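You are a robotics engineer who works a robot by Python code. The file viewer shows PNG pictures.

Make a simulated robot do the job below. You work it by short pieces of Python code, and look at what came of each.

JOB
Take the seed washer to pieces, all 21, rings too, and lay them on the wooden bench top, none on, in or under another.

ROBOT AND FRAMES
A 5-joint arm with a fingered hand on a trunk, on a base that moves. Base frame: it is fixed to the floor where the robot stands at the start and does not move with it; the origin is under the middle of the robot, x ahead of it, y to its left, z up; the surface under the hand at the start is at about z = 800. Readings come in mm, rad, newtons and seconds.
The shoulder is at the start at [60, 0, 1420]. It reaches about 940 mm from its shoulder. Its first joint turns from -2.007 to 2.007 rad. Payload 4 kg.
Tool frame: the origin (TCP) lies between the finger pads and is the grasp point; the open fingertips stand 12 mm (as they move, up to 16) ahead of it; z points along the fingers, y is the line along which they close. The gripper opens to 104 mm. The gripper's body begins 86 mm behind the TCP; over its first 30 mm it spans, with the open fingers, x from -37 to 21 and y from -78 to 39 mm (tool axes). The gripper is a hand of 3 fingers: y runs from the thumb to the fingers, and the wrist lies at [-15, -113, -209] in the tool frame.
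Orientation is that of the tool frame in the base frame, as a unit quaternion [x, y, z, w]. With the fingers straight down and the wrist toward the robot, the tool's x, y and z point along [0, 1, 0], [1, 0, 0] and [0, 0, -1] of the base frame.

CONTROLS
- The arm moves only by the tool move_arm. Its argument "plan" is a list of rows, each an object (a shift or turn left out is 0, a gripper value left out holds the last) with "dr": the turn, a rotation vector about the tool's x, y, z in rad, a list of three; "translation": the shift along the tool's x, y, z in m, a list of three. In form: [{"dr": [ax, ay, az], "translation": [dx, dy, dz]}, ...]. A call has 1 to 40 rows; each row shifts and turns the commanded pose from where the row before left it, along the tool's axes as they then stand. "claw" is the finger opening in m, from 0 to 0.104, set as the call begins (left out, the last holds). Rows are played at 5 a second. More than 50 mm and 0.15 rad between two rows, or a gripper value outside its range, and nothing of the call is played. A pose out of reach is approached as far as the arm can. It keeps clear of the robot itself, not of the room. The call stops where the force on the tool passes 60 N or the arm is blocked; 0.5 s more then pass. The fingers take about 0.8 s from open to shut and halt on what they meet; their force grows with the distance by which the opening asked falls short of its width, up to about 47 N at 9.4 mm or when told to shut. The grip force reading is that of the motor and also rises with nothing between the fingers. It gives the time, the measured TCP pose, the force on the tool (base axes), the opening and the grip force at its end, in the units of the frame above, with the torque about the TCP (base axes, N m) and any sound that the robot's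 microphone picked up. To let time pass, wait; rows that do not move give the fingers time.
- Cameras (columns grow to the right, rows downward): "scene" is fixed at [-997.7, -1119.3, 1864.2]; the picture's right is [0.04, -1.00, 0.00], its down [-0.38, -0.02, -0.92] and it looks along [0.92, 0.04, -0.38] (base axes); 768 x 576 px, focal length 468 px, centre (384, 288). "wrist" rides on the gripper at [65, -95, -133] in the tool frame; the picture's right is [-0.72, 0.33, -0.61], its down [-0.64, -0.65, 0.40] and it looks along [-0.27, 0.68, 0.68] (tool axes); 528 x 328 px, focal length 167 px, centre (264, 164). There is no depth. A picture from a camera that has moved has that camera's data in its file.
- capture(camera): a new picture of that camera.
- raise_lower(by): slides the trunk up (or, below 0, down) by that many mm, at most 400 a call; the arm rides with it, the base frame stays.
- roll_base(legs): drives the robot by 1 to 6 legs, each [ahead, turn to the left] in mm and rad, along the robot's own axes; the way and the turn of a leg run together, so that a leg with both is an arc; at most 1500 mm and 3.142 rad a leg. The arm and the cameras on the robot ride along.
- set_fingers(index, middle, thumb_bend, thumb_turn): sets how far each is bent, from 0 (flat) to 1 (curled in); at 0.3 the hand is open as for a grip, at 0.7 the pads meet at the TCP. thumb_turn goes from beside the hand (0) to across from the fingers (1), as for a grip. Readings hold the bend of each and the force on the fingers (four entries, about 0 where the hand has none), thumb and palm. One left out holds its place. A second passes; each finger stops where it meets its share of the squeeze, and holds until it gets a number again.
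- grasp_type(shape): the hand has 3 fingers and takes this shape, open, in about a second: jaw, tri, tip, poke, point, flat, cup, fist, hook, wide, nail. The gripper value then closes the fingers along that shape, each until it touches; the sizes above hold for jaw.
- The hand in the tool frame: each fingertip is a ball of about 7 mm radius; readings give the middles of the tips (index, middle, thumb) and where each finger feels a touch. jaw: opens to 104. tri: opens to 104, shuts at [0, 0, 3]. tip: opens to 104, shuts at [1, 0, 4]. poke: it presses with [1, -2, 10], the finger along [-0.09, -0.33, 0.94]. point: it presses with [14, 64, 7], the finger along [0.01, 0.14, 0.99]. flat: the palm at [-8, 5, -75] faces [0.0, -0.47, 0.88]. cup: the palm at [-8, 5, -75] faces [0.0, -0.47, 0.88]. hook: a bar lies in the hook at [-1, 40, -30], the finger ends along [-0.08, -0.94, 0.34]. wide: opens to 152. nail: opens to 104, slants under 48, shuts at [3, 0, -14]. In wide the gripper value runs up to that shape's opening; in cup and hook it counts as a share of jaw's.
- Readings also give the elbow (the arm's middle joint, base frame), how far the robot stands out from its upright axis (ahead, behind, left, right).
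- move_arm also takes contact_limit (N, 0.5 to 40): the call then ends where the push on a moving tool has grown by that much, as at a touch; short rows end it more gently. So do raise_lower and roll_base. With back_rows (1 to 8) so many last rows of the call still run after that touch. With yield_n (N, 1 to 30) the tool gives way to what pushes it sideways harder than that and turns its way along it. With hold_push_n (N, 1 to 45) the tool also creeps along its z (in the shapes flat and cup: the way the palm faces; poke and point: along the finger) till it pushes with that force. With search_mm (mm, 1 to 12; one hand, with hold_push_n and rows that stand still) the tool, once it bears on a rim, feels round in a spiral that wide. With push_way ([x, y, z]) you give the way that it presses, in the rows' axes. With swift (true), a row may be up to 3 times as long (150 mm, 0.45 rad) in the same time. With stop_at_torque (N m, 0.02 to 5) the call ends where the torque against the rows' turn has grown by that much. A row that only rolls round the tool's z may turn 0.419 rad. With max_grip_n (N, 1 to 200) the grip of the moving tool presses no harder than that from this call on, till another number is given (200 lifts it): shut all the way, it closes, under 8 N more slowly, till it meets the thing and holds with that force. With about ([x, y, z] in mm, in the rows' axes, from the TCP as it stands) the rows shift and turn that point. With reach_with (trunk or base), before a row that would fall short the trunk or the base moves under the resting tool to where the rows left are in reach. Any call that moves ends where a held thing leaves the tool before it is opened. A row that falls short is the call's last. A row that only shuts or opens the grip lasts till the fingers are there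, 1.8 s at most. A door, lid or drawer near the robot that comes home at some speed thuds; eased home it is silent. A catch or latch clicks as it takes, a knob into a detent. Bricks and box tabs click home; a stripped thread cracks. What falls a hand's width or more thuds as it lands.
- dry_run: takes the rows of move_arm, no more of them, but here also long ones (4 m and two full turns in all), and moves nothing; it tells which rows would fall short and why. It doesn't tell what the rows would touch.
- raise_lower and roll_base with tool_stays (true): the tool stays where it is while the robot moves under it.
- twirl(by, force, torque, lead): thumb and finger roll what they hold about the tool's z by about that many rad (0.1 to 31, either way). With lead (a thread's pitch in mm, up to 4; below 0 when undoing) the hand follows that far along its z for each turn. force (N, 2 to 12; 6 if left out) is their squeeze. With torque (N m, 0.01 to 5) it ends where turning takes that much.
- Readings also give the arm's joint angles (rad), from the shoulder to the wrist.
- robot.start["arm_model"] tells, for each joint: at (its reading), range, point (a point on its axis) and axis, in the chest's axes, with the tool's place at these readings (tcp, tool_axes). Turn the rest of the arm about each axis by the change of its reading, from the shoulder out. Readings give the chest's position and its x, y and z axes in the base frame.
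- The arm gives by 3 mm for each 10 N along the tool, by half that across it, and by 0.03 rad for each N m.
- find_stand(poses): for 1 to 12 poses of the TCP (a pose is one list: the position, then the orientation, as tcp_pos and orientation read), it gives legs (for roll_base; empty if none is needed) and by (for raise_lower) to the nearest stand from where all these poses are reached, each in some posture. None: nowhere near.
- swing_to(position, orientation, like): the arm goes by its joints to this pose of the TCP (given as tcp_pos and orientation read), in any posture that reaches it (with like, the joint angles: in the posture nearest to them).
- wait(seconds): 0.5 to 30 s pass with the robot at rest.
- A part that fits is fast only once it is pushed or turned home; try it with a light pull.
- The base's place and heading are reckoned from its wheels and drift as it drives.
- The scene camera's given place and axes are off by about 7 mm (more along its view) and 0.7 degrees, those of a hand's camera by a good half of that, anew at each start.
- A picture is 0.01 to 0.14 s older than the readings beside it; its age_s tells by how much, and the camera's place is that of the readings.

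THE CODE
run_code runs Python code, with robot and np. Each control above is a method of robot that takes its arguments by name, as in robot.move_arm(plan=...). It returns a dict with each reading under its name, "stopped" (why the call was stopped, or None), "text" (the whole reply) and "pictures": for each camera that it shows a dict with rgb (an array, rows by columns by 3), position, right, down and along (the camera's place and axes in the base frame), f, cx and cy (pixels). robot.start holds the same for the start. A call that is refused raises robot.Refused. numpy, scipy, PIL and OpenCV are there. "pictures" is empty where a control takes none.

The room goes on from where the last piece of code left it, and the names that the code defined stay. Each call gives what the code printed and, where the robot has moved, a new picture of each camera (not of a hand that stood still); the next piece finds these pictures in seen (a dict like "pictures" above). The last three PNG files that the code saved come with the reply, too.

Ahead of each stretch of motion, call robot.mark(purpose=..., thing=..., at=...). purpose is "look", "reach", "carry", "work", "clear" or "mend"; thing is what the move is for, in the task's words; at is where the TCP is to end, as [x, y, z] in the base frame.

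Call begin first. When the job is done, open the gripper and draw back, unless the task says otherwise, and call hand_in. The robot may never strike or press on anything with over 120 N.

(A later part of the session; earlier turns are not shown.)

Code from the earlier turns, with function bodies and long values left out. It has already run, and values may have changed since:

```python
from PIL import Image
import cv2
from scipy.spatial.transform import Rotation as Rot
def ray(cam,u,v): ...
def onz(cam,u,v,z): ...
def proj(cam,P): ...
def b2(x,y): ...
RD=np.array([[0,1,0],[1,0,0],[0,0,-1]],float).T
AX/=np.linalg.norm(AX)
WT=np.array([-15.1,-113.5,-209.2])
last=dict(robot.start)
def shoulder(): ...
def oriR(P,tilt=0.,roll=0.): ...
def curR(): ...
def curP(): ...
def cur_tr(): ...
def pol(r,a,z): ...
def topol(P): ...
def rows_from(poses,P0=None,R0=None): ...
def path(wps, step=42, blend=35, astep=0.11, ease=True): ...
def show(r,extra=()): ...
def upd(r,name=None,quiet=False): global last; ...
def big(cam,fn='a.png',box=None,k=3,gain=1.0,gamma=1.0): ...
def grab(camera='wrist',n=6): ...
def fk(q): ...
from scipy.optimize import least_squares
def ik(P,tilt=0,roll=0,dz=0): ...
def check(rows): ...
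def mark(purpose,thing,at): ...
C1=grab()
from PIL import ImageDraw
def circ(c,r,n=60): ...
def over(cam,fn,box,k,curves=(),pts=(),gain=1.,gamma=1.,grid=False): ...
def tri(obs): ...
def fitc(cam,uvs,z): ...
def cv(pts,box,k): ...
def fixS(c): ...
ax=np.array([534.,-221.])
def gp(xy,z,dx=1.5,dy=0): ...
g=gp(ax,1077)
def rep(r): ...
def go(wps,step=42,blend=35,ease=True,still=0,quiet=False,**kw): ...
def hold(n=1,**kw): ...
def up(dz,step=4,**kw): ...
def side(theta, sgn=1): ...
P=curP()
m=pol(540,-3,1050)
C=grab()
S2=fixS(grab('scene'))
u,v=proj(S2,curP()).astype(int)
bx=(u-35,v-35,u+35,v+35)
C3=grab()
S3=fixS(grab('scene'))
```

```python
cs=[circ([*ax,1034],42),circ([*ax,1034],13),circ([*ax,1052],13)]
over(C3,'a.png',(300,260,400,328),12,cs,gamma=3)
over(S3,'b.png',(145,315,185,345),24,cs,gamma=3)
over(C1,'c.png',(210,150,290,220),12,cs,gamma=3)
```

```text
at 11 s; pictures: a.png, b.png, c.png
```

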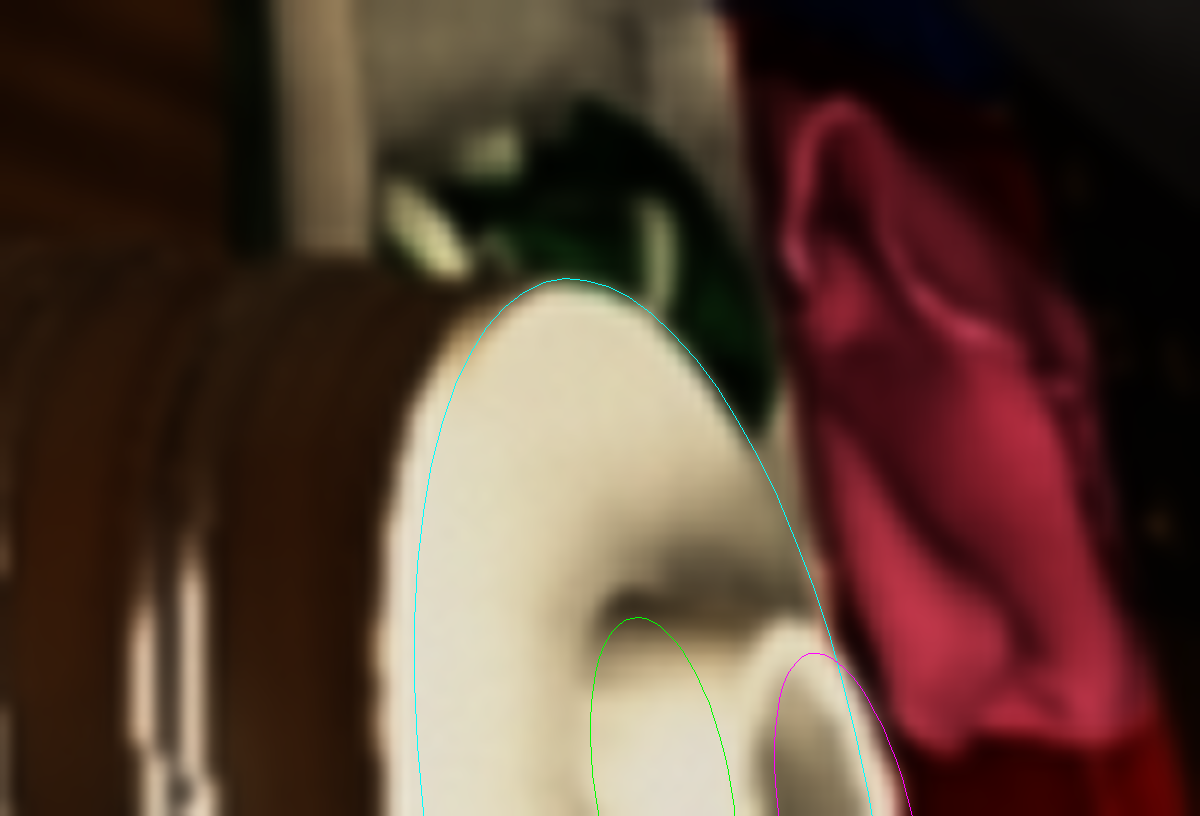

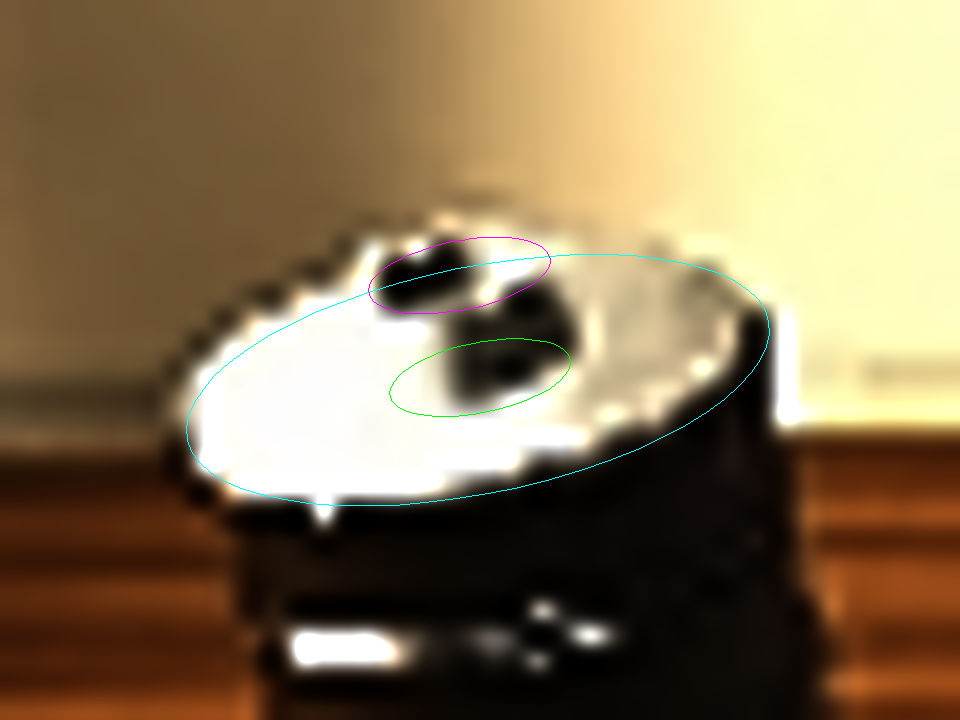

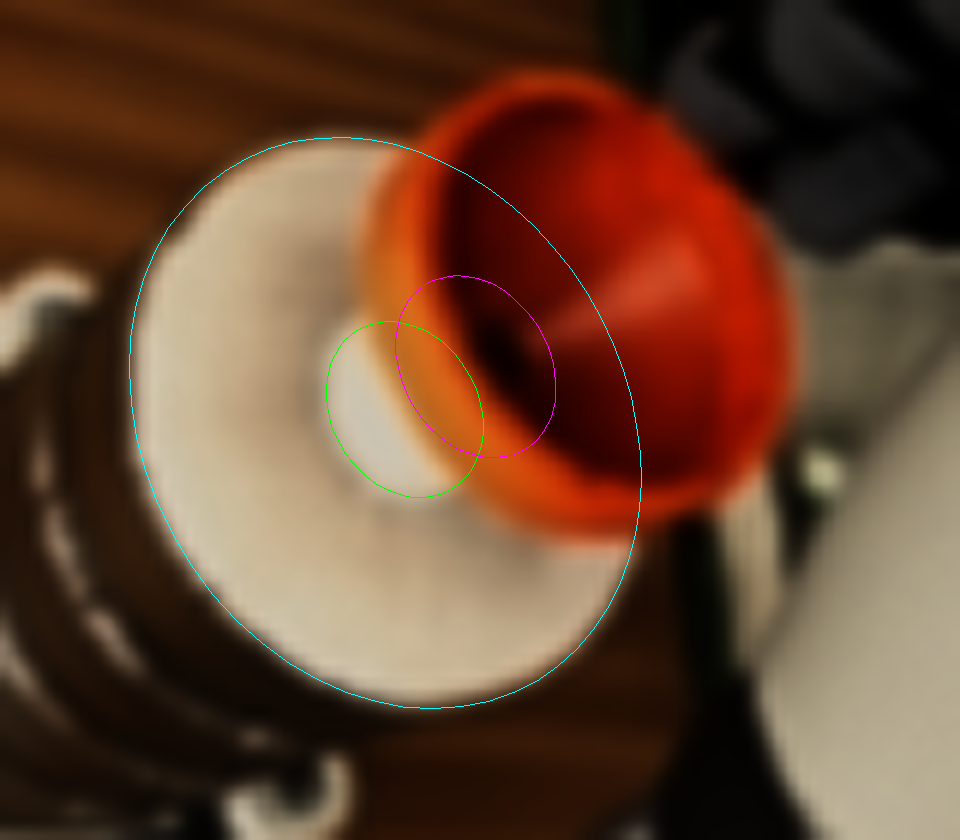

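```python
CMD=[curP(),curR()]
def tr_of(P,R):
    f=lambda x:Rot.from_matrix(oriR(P,*x).T@R).as_rotvec()
    return least_squares(f,[0,last['joint angles'][6]]).x
def cur_tr(): return tr_of(*CMD)
def rows_from(poses,P0=None,R0=None):
    P0,R0=CMD
    rows=[]
    for P,R in poses:
        rows.append({'dr':[float(x) for x in Rot.from_matrix(R0.T@R).as_rotvec()],'translation':[float(x) for x in R0.T@(P-P0)/1000]})
        P0,R0=P,R
    return rows
def path(wps,step=42,blend=35,astep=0.11,ease=True):
    K=max(step,30)/astep
    pts=[np.r_[CMD[0],cur_tr()*K]]
    for w in wps:
        w=list(w)+[0]*(5-len(w));pts.append(np.r_[w[:3],w[3]*K,w[4]*K])
    dense=[pts[0]]
    for i in range(1,len(pts)-1):
        a,b,c=pts[i-1:i+2];la=np.linalg.norm(b-a);lc=np.linalg.norm(c-b)
        e=min(blend,la*0.45,lc*0.45)
        if e<1e-3: continue
        p0=b+(a-b)/la*e;p2=b+(c-b)/lc*e
        for t in np.linspace(0,1,9): dense.append((1-t)**2*p0+2*t*(1-t)*b+t*t*p2)
    dense.append(pts[-1]);dense=np.array(dense)
    s=np.r_[0,np.cumsum(np.linalg.norm(np.diff(dense,axis=0),axis=1))];L=s[-1]
    n=max(1,int(np.ceil(L/step-0.05)))
    while True:
        if ease and n>=4: w=np.ones(n+2);w[0]=0.35;w[1]=0.7;w[-2]=0.65;w[-1]=0.3
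        elif ease and n>=2: w=np.ones(n+1);w[0]=0.55;w[-1]=0.45
        else: w=np.ones(n)
        ss=np.cumsum(w)/w.sum()*L
        Q=np.stack([np.interp(ss,s,dense[:,k]) for k in range(5)],1)
        poses=[(q[:3],oriR(q[:3],q[3]/K,q[4]/K)) for q in Q]
        rows=rows_from(poses)
        if max(np.linalg.norm(r['dr']) for r in rows)<0.145 and max(np.linalg.norm(r['translation']) for r in rows)<0.049: return rows
        n+=1
def play(rows,quiet=False,**kw):
    r=upd(robot.move_arm(plan=rows,**kw),None,True)
    P,R=CMD
    for w in rows:
        P=P+R@np.array(w.get('translation',[0,0,0]))*1000;R=R@Rot.from_rotvec(w.get('dr',[0,0,0])).as_matrix()
    if r['stopped'] or 'out of reach' in r['text'] or 'hold_push_n' in kw or 'yield_n' in kw: P,R=curP(),curR()
    CMD[:]=[P,R]
    if not quiet:
        print('t',r['time_s'],'tcp',r['tcp_pos'],'err',np.round(curP()-P,1),np.round(1000*Rot.from_matrix(curR()@R.T).as_rotvec()),'F',r['contact_force'],'T',r['ft_torque'],'w',r['gripper_width'],'ff',r['finger forces'])
    rep(r);return r
def go(wps,step=42,blend=35,ease=True,still=0,quiet=False,**kw):
    rows=path(wps,step,blend,ease=ease)+[{'translation':[0,0,0]}]*still
    check(rows);return play(rows,quiet,**kw)
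def hold(n=1,**kw): return play([{'translation':[0,0,0]}]*n,**kw)
def up(dz,step=4,**kw):
    P=CMD[0];return go([[P[0],P[1],P[2]+dz,*cur_tr()]],step=step,ease=False,**kw)
def look(box=(180,130,330,290),k=7,cs=(),sk=12,**kw):
    C=grab();over(C,'a.png',box,k,cs,**kw)
    S=fixS(grab('scene'));u,v=proj(S,curP()).astype(int);u=max(u,40);over(S,'b.png',(u-40,v-30,u+40,v+45),sk,cs)
    return C,S
g=gp(ax,1048,dx=2)
mark('reach','lid',g)
go([pol(535,-12,1088),gp(ax,1085),g],claw=0.056,blend=25)
C,S=look(cs=[circ([*ax,1034],42),circ([*ax,1034],14),circ([*ax,1050],14)],gamma=2)
print(g,last['fingertips'])
```

```text
t 13.2 tcp [535.4, -220.6, 1049.1] err [ 0.5 -1.4  1.1] [2. 1. 1.] F [0.3, -0.4, -0.1] T [-0.01, 0.03, -0.01] w 54.6 ff [0.0, 0.1, 0.0, 0.0, 0.0, 0.0]
[ 534.9  -219.21 1048.  ] [[6.0, 35.6, 3.3], [-10.5, 34.6, 4.0], [-0.1, -35.8, 2.7]]
at 13 s; pictures: scene, wrist, a.png, b.png
```

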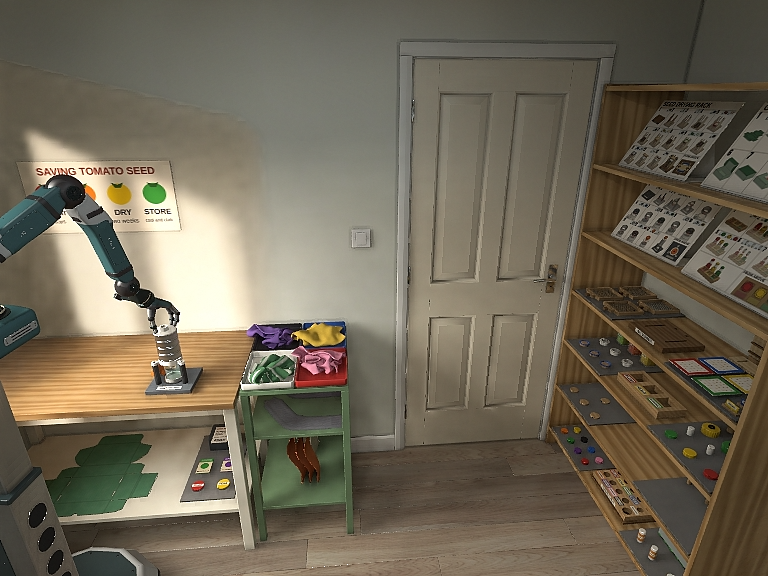

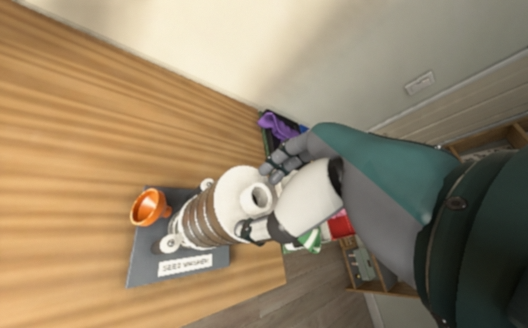

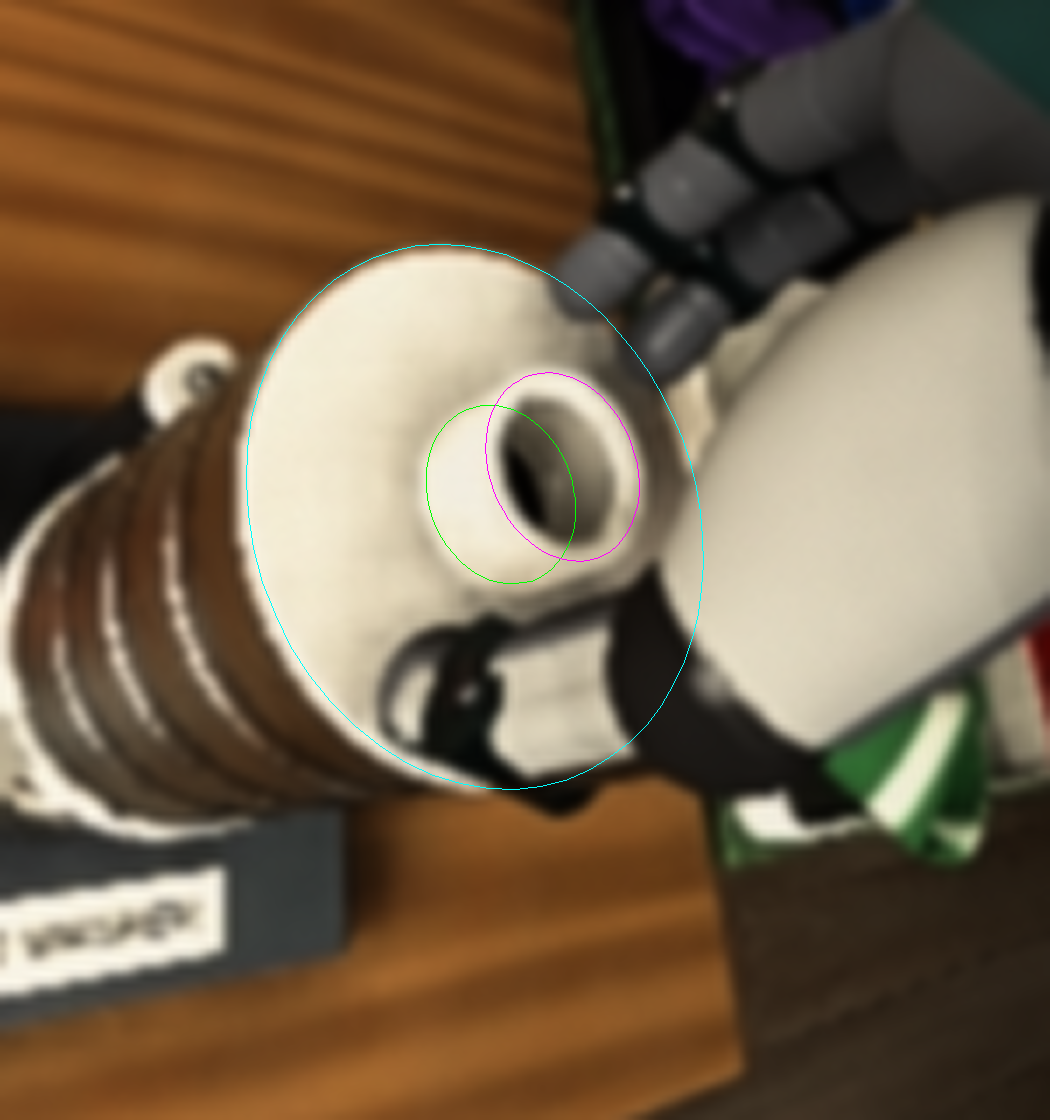

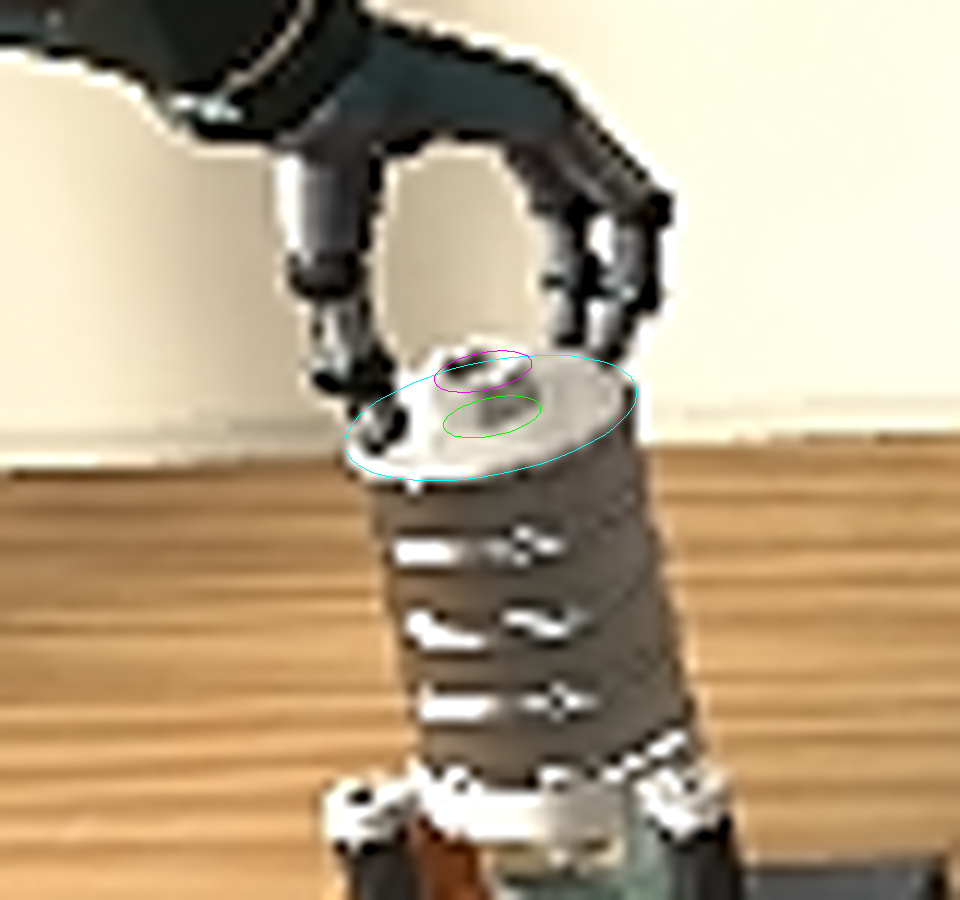

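```python
go([CMD[0]+[0,0.5,-2]],claw=0.036)
hold(1,claw=0,max_grip_n=10)
print(last['fingertips'])
mark('work','lid',g+[0,0,12])
up(12,step=3,contact_limit=8,still=2)
C,S=look(cs=[circ([*ax,1030],42)],gamma=1.5)
```

```text
t 13.8 tcp [534.9, -219.8, 1048.3] err [ 0.  -1.1  2.3] [-1. -3.  0.] F [0.0, 0.6, 4.0] T [0.04, 0.09, 0.02] w 44.9 ff [0.0, 0.9, 0.0, 0.1, 3.3, 0.0]
  !! touch: [-, [-7.4, 26.4, 12.3], [3.7, -35.1, 13.0]]
t 14.5 tcp [534.5, -219.3, 1048.6] err [-0.4 -0.6  2.6] [ 3.  2. -2.] F [-1.7, 1.9, 4.7] T [0.09, 0.13, 0.04] w 28.0 ff [0.0, 0.1, 0.0, 0.1, 4.7, 0.0]
  !! mean force: [-1.23, 0.66, 5.24]
  !! touch: [-, -, [3.6, -30.6, 12.7]]
[[5.7, 18.5, 3.9], [-10.7, 17.5, 3.7], [0.4, -25.7, 4.4]]
t 15.9 tcp [534.4, -220.6, 1058.8] err [-0.5 -1.9  0.8] [-1.  1. -1.] F [0.1, 0.4, -0.2] T [-0.02, -0.03, -0.02] w 20.4 ff [4.2, 2.9, 0.1, 0.1, 7.2, 0.1]
  !! mean force: [-0.03, -0.07, -0.4]
  !! touch: [[4.8, 10.9, 3.8], [-7.5, 10.1, 3.0], [-0.8, -16.0, 2.8]]
at 16 s; pictures: scene, wrist, a.png, b.png
```

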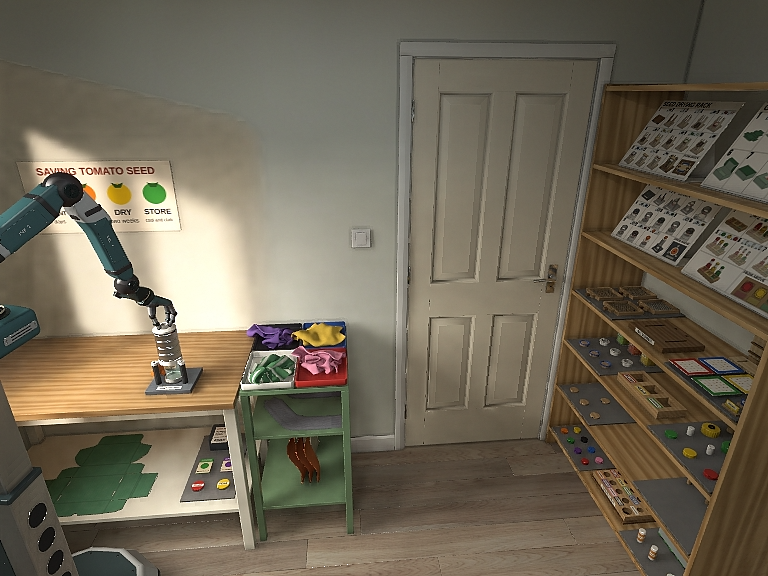

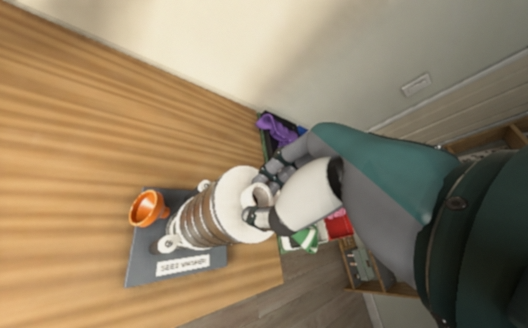

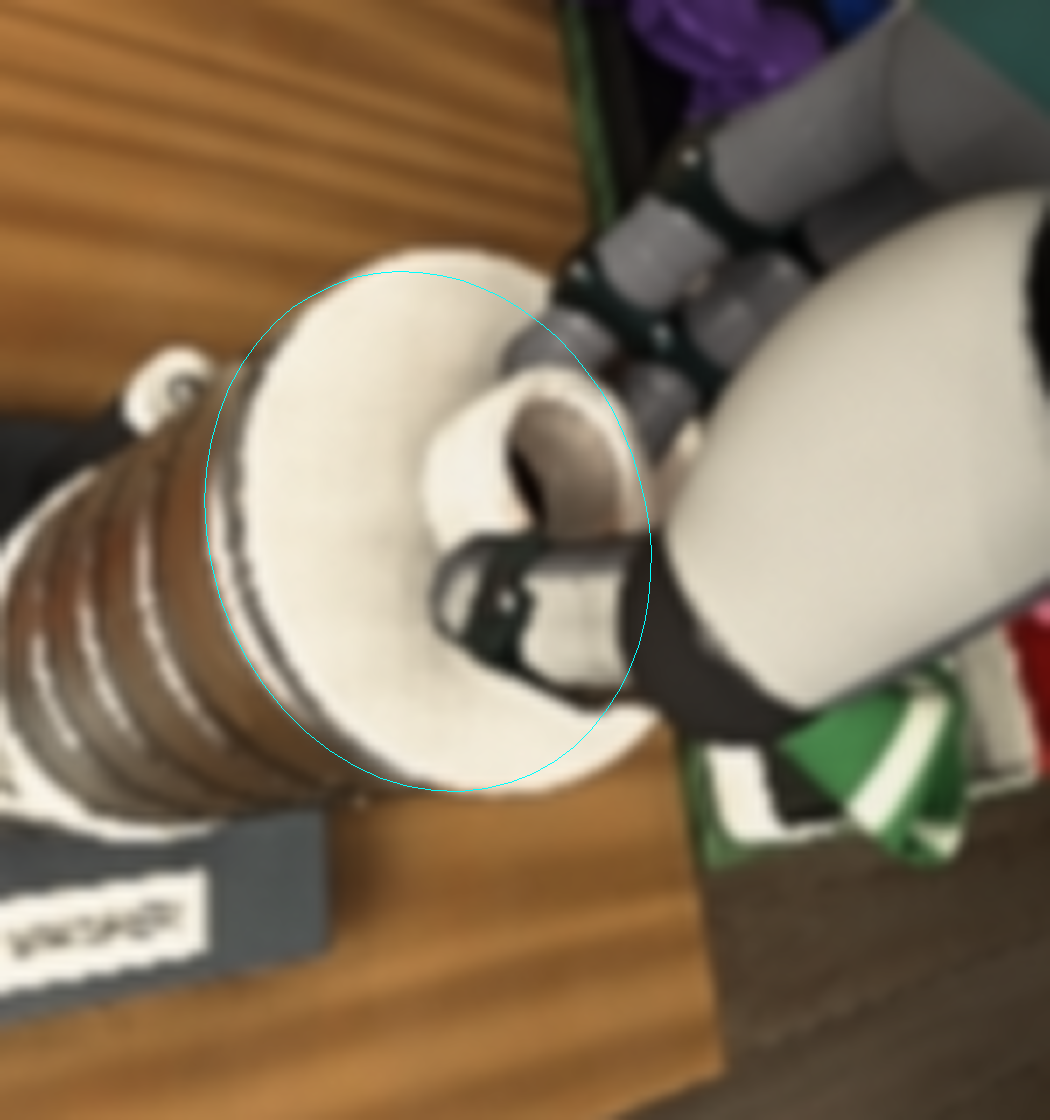

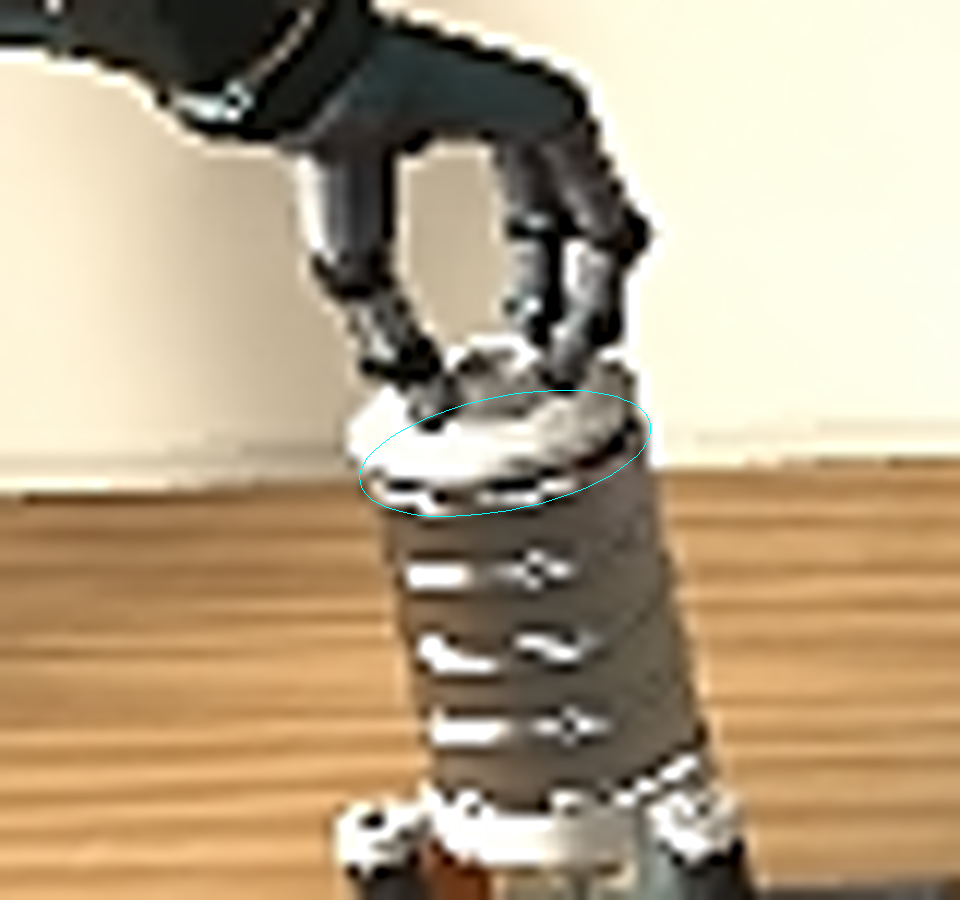

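```python
def down_to(z,lim=2.5,step=4,**kw):
    P=CMD[0];return go([[P[0],P[1],z,*cur_tr()]],step=step,ease=False,contact_limit=lim,**kw)
spot=pol(625,56,824)
mark('carry','lid',spot)
P=CMD[0]
go([[P[0],P[1],1085],pol(530,-10,1080),pol(590,30,950),[spot[0],spot[1],880],[spot[0],spot[1],842]],step=38,blend=50)
down_to(812)
C,S=look(k=6)
```

```text
t 21.5 tcp [407.2, 516.0, 842.5] err [-2.4 -1.9  0.5] [ 1.  4. -3.] F [-0.3, 0.4, -0.5] T [0.01, 0.02, 0.01] w 19.8 ff [5.8, 3.7, 0.0, 0.0, 9.2, 0.1]
  !! touch: [[4.8, 10.7, 3.7], [-8.6, 10.0, 3.5], [-0.7, -17.9, 3.2]]
t 23.5 tcp [407.4, 516.9, 822.5] err [0. 0. 0.] [0. 0. 0.] F [-0.5, 0.0, 1.7] T [-0.01, -0.01, 0.01] w 18.9 ff [5.8, 6.6, 0.0, 0.0, 9.7, 0.1]
  !! touch: [[5.5, 12.1, 3.6], [-8.1, 11.0, 7.9], [0.6, -17.0, 2.9]]
  !! stopped in row 7: the force on the tool changed by as much as was asked; the commanded pose now lies on the row's line, as far along as the tool got
at 23 s; pictures: scene, wrist, a.png, b.png
```

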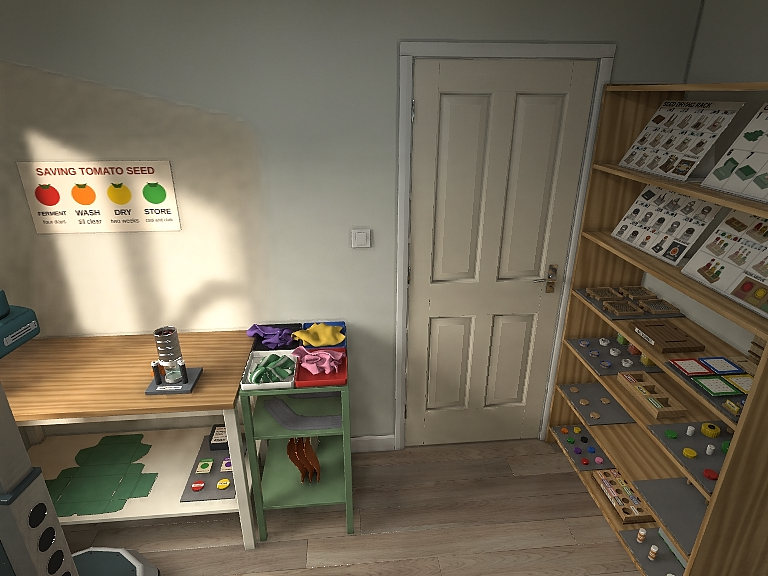

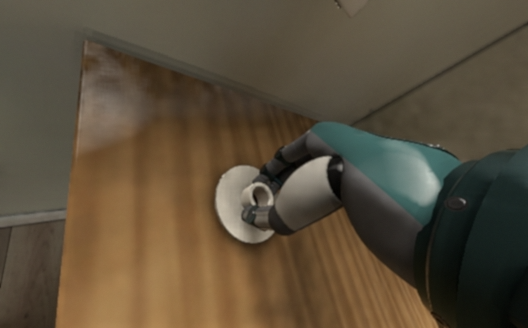

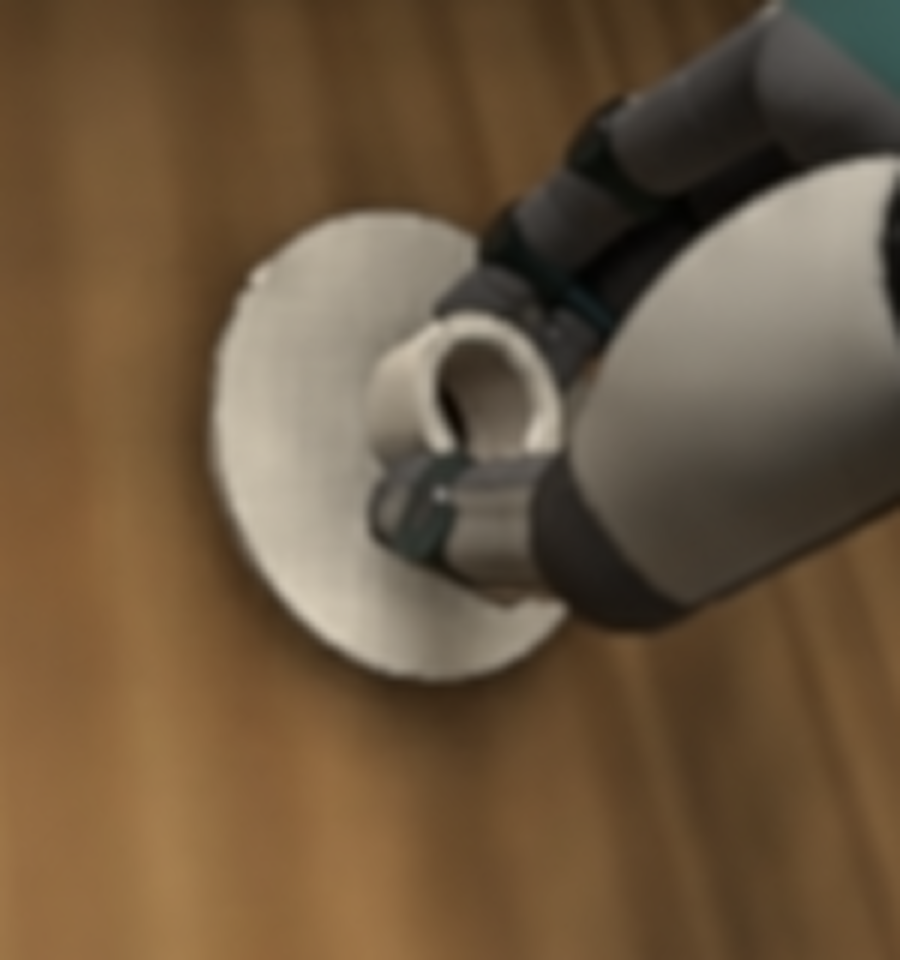

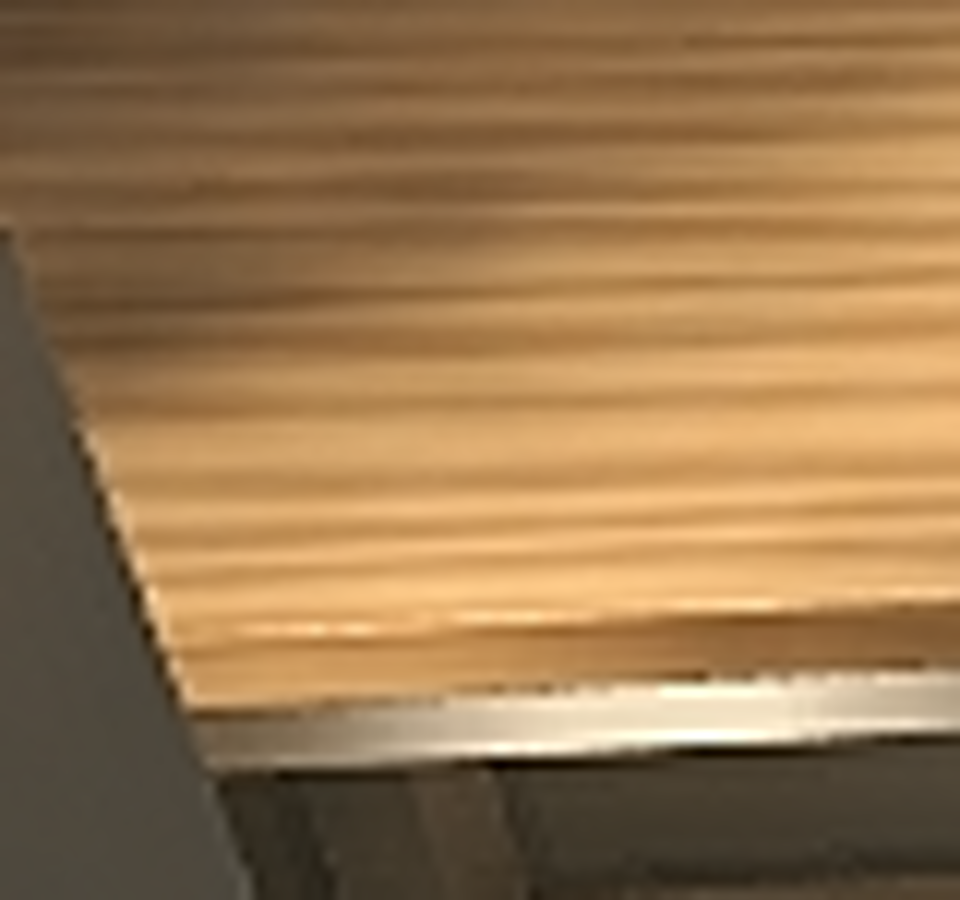

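```python
def play(rows,quiet=False,**kw):
    r=upd(robot.move_arm(plan=rows,**kw),None,True)
    P,R=CMD;tr=[(P,R)]
    for w in rows:
        P=P+R@np.array(w.get('translation',[0,0,0]))*1000;R=R@Rot.from_rotvec(w.get('dr',[0,0,0])).as_matrix();tr.append((P,R))
    e=curP()-P;er=Rot.from_matrix(curR()@R.T).as_rotvec()
    if r['stopped'] and "row's line" in r['stopped']:
        best=None
        for (a,Ra),(b,Rb) in zip(tr[:-1],tr[1:]):
            d=b-a
            if d@d<1e-6: continue
            t=np.clip((curP()-a)@d/(d@d),0,1);q=a+t*d
            if best is None or np.linalg.norm(q-curP())<best[0]: best=(np.linalg.norm(q-curP()),q,Ra if t<.5 else Rb)
        P,R=best[1:];e=curP()-P
    elif r['stopped'] or 'out of reach' in r['text'] or 'hold_push_n' in kw or 'yield_n' in kw: P,R=curP(),curR()
    elif np.linalg.norm(r['contact_force'])<1.5 and sum(np.linalg.norm(w.get('translation',[0])) for w in rows)>0.05:
        P=P+0.5*e;R=Rot.from_rotvec(0.3*er).as_matrix()@R
    CMD[:]=[P,R]
    if not quiet:
        print('t',r['time_s'],'tcp',r['tcp_pos'],'err',np.round(e,1),np.round(1000*er),'F',r['contact_force'],'T',r['ft_torque'],'w',r['gripper_width'],'ff',r['finger forces'])
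    rep(r);return r
CMD[1]=oriR(CMD[0])
PL={'lid':(407.4,516.9,42)}
mark('clear','lid',CMD[0]+[0,0,50])
hold(1,claw=0.05)
P=CMD[0]
v=gp(ax,1085,dx=0,dy=-25)
mark('reach','top ring and sieve',v)
go([[P[0],P[1],885],pol(560,25,1000),pol(505,-10,1085),v],blend=60)
C4,S4=look(cs=[circ([*ax,1031],42)],box=(190,150,300,270),k=10,gamma=0.8)
```

```text
t 25.0 tcp [407.2, 517.0, 822.4] err [-0.2  0.1 -0.1] [ 1.  4. -1.] F [-0.1, -0.1, 0.1] T [-0.01, 0.03, -0.03] w 50.8 ff [0.0, 0.0, 0.0, 0.0, 0.8, 0.0]
  !! mean force: [0.09, -0.25, 0.8]
  !! touch: [-, -, [4.2, -37.4, 11.6]]
t 30.0 tcp [511.7, -210.6, 1087.4] err [ 0.  -0.8  2.4] [-0.  0.  4.] F [0.3, -0.3, 0.4] T [0.0, -0.01, 0.0] w 50.5 ff [0.0, 0.1, 0.1, 0.0, 0.0, 0.0]
at 30 s; pictures: scene, wrist, a.png, b.png
```

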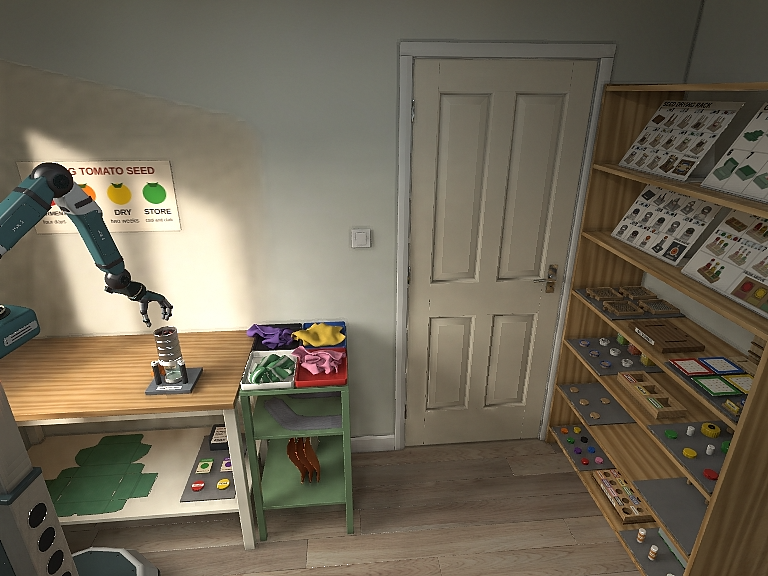

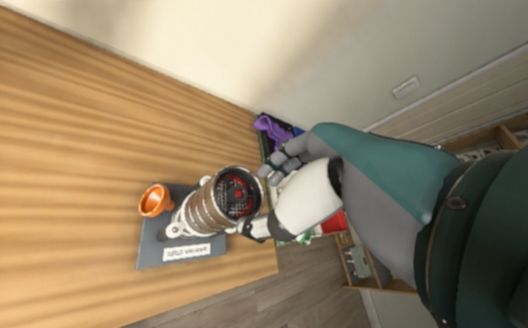

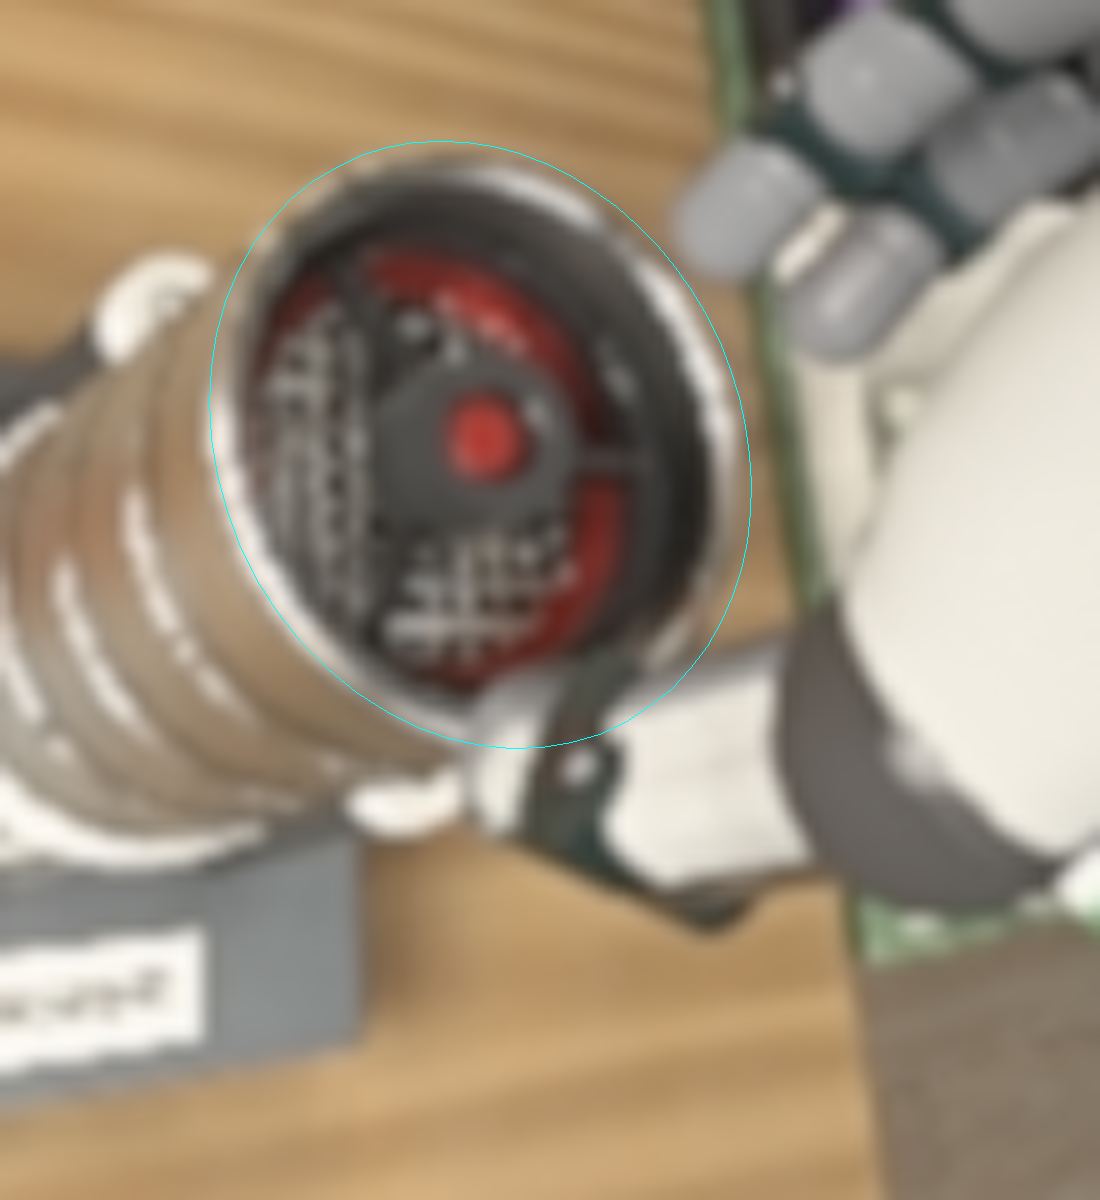

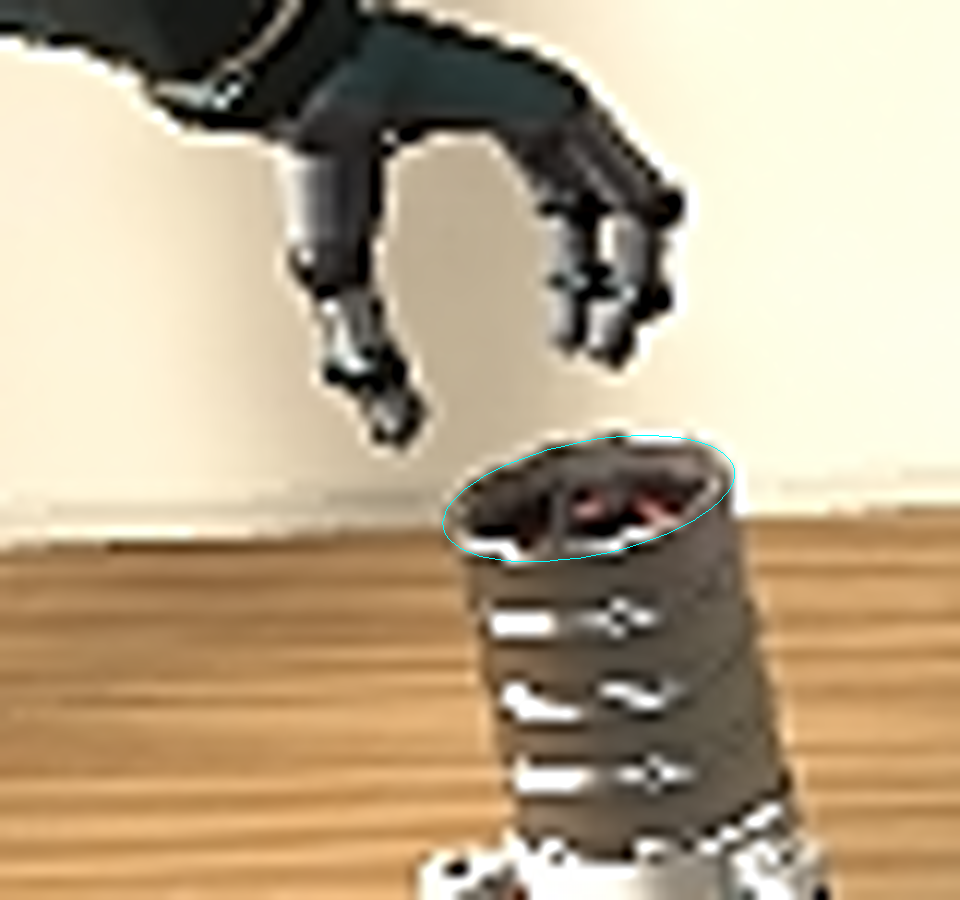

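```python
C4=grab(n=20)
def ortho(cam,c,z,half=50,k=10,gain=1.,gamma=1.,fn='a.png',rings=(),marks=()):
    # top view, x up, y to the left
    n=int(2*half*k);i,j=np.mgrid[0:n,0:n]
    P=np.stack([c[0]+half-(i+.5)/k,c[1]+half-(j+.5)/k,np.full(i.shape,z,float)],-1)
    uv=(proj(cam,P)-0.5).astype(np.float32)
    a=cv2.remap(cam['rgb'].astype(np.float32),uv[...,0],uv[...,1],cv2.INTER_CUBIC)
    a=255*np.clip(a*gain/255,0,1)**gamma
    im=Image.fromarray(a.astype(np.uint8));d=ImageDraw.Draw(im)
    for r in rings: d.ellipse([n/2-r*k,n/2-r*k,n/2+r*k,n/2+r*k],outline='cyan')
    for m in marks:
        u,v=(c[1]+half-m[1])*k,(c[0]+half-m[0])*k;rr=(m[2] if len(m)>2 else 1)*k;d.ellipse([u-rr,v-rr,u+rr,v+rr],outline='lime')
    d.line([(n/2-8,n/2),(n/2+8,n/2)],fill='cyan');d.line([(n/2,n/2-8),(n/2,n/2+8)],fill='cyan')
    im.save(fn)
def sharp(cam,amt=1.2,sig=1.2):
    c=dict(cam);a=cam['rgb'].astype(np.float32);c['rgb']=a+amt*(a-cv2.GaussianBlur(a,(0,0),sig));return c
over(sharp(C4),'a.png',(208,160,270,228),17,gain=2.2,gamma=0.8)
ortho(sharp(C4),ax,1031,gain=2,gamma=.8,fn='b.png',rings=(40,37))
ortho(sharp(C4),ax,1010,gain=2,gamma=.8,fn='c.png',rings=(30,36))
```

```text
at 30 s; pictures: a.png, b.png, c.png
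```

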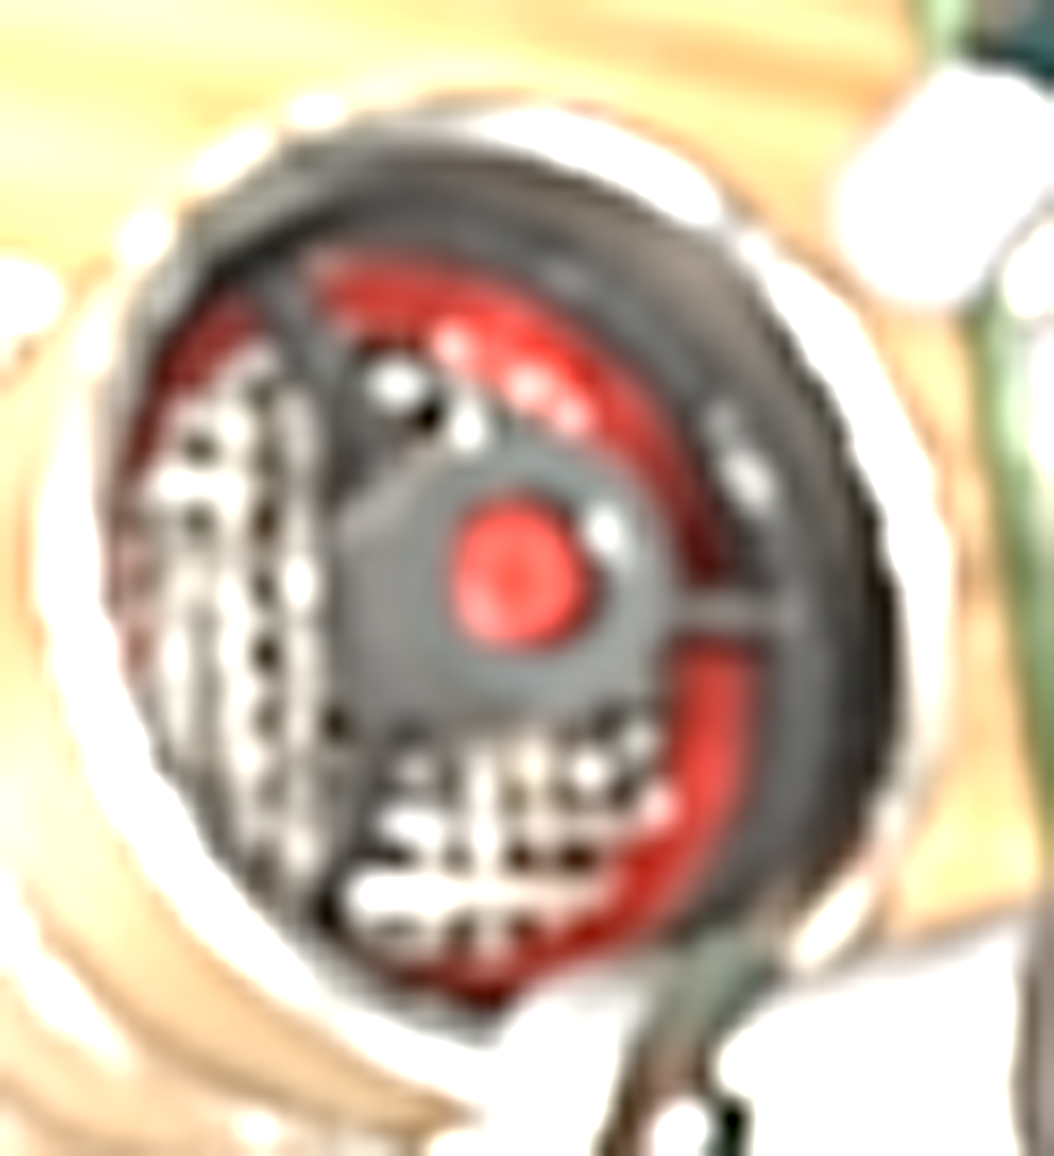

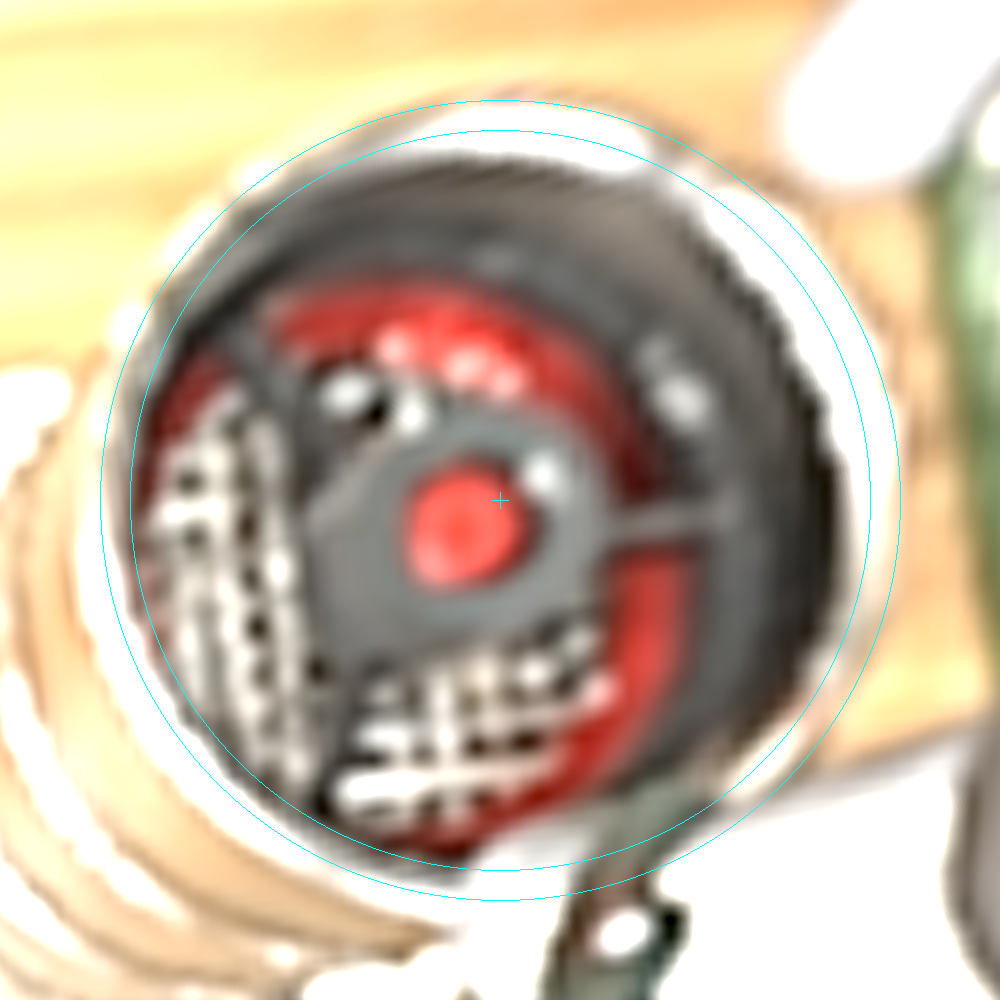

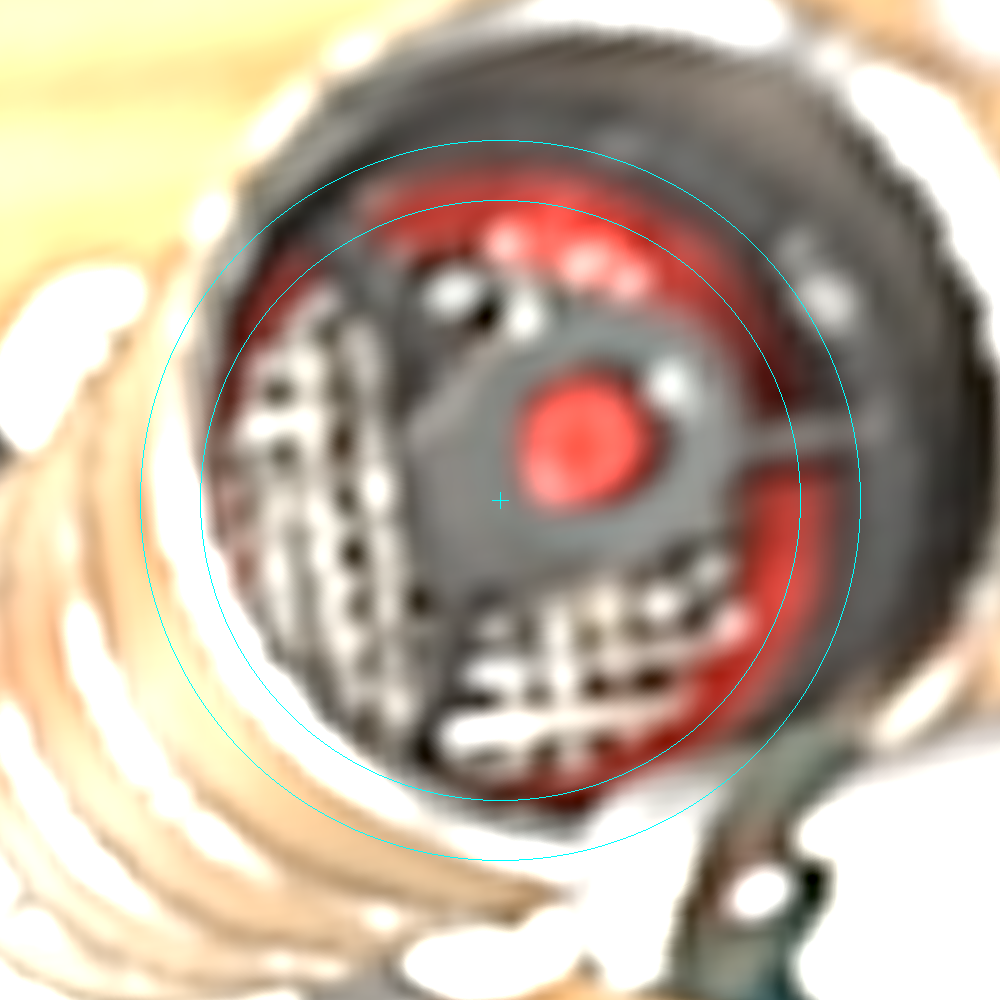

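```python
mark('reach','top ring',gp(ax,1024))
r=upd(robot.grasp_type(shape='tip'));print(r['fingertips'],r['bend'])
C,S=look(box=(180,100,350,290),k=6)
```

```text
{'stopped': None, 'tcp_pos': [511.4, -211.0, 1087.4], 'contact_force': [-0.6, 0.0, -0.3], 'ft_torque': [-0.03, -0.01, 0.01], 'gripper_width': 95.7, 'grip_force': 0.0, 'finger forces': [0.0, 0.0, 0.0, 0.0, 0.1, 0.0]}
[[-0.1, 57.3, 3.6], [-8.2, -3.1, -42.4], [-0.5, -58.9, 1.8]] [0.31, 0.9, 0.34, 0.97]
at 31 s; pictures: scene, wrist, a.png, b.png
```

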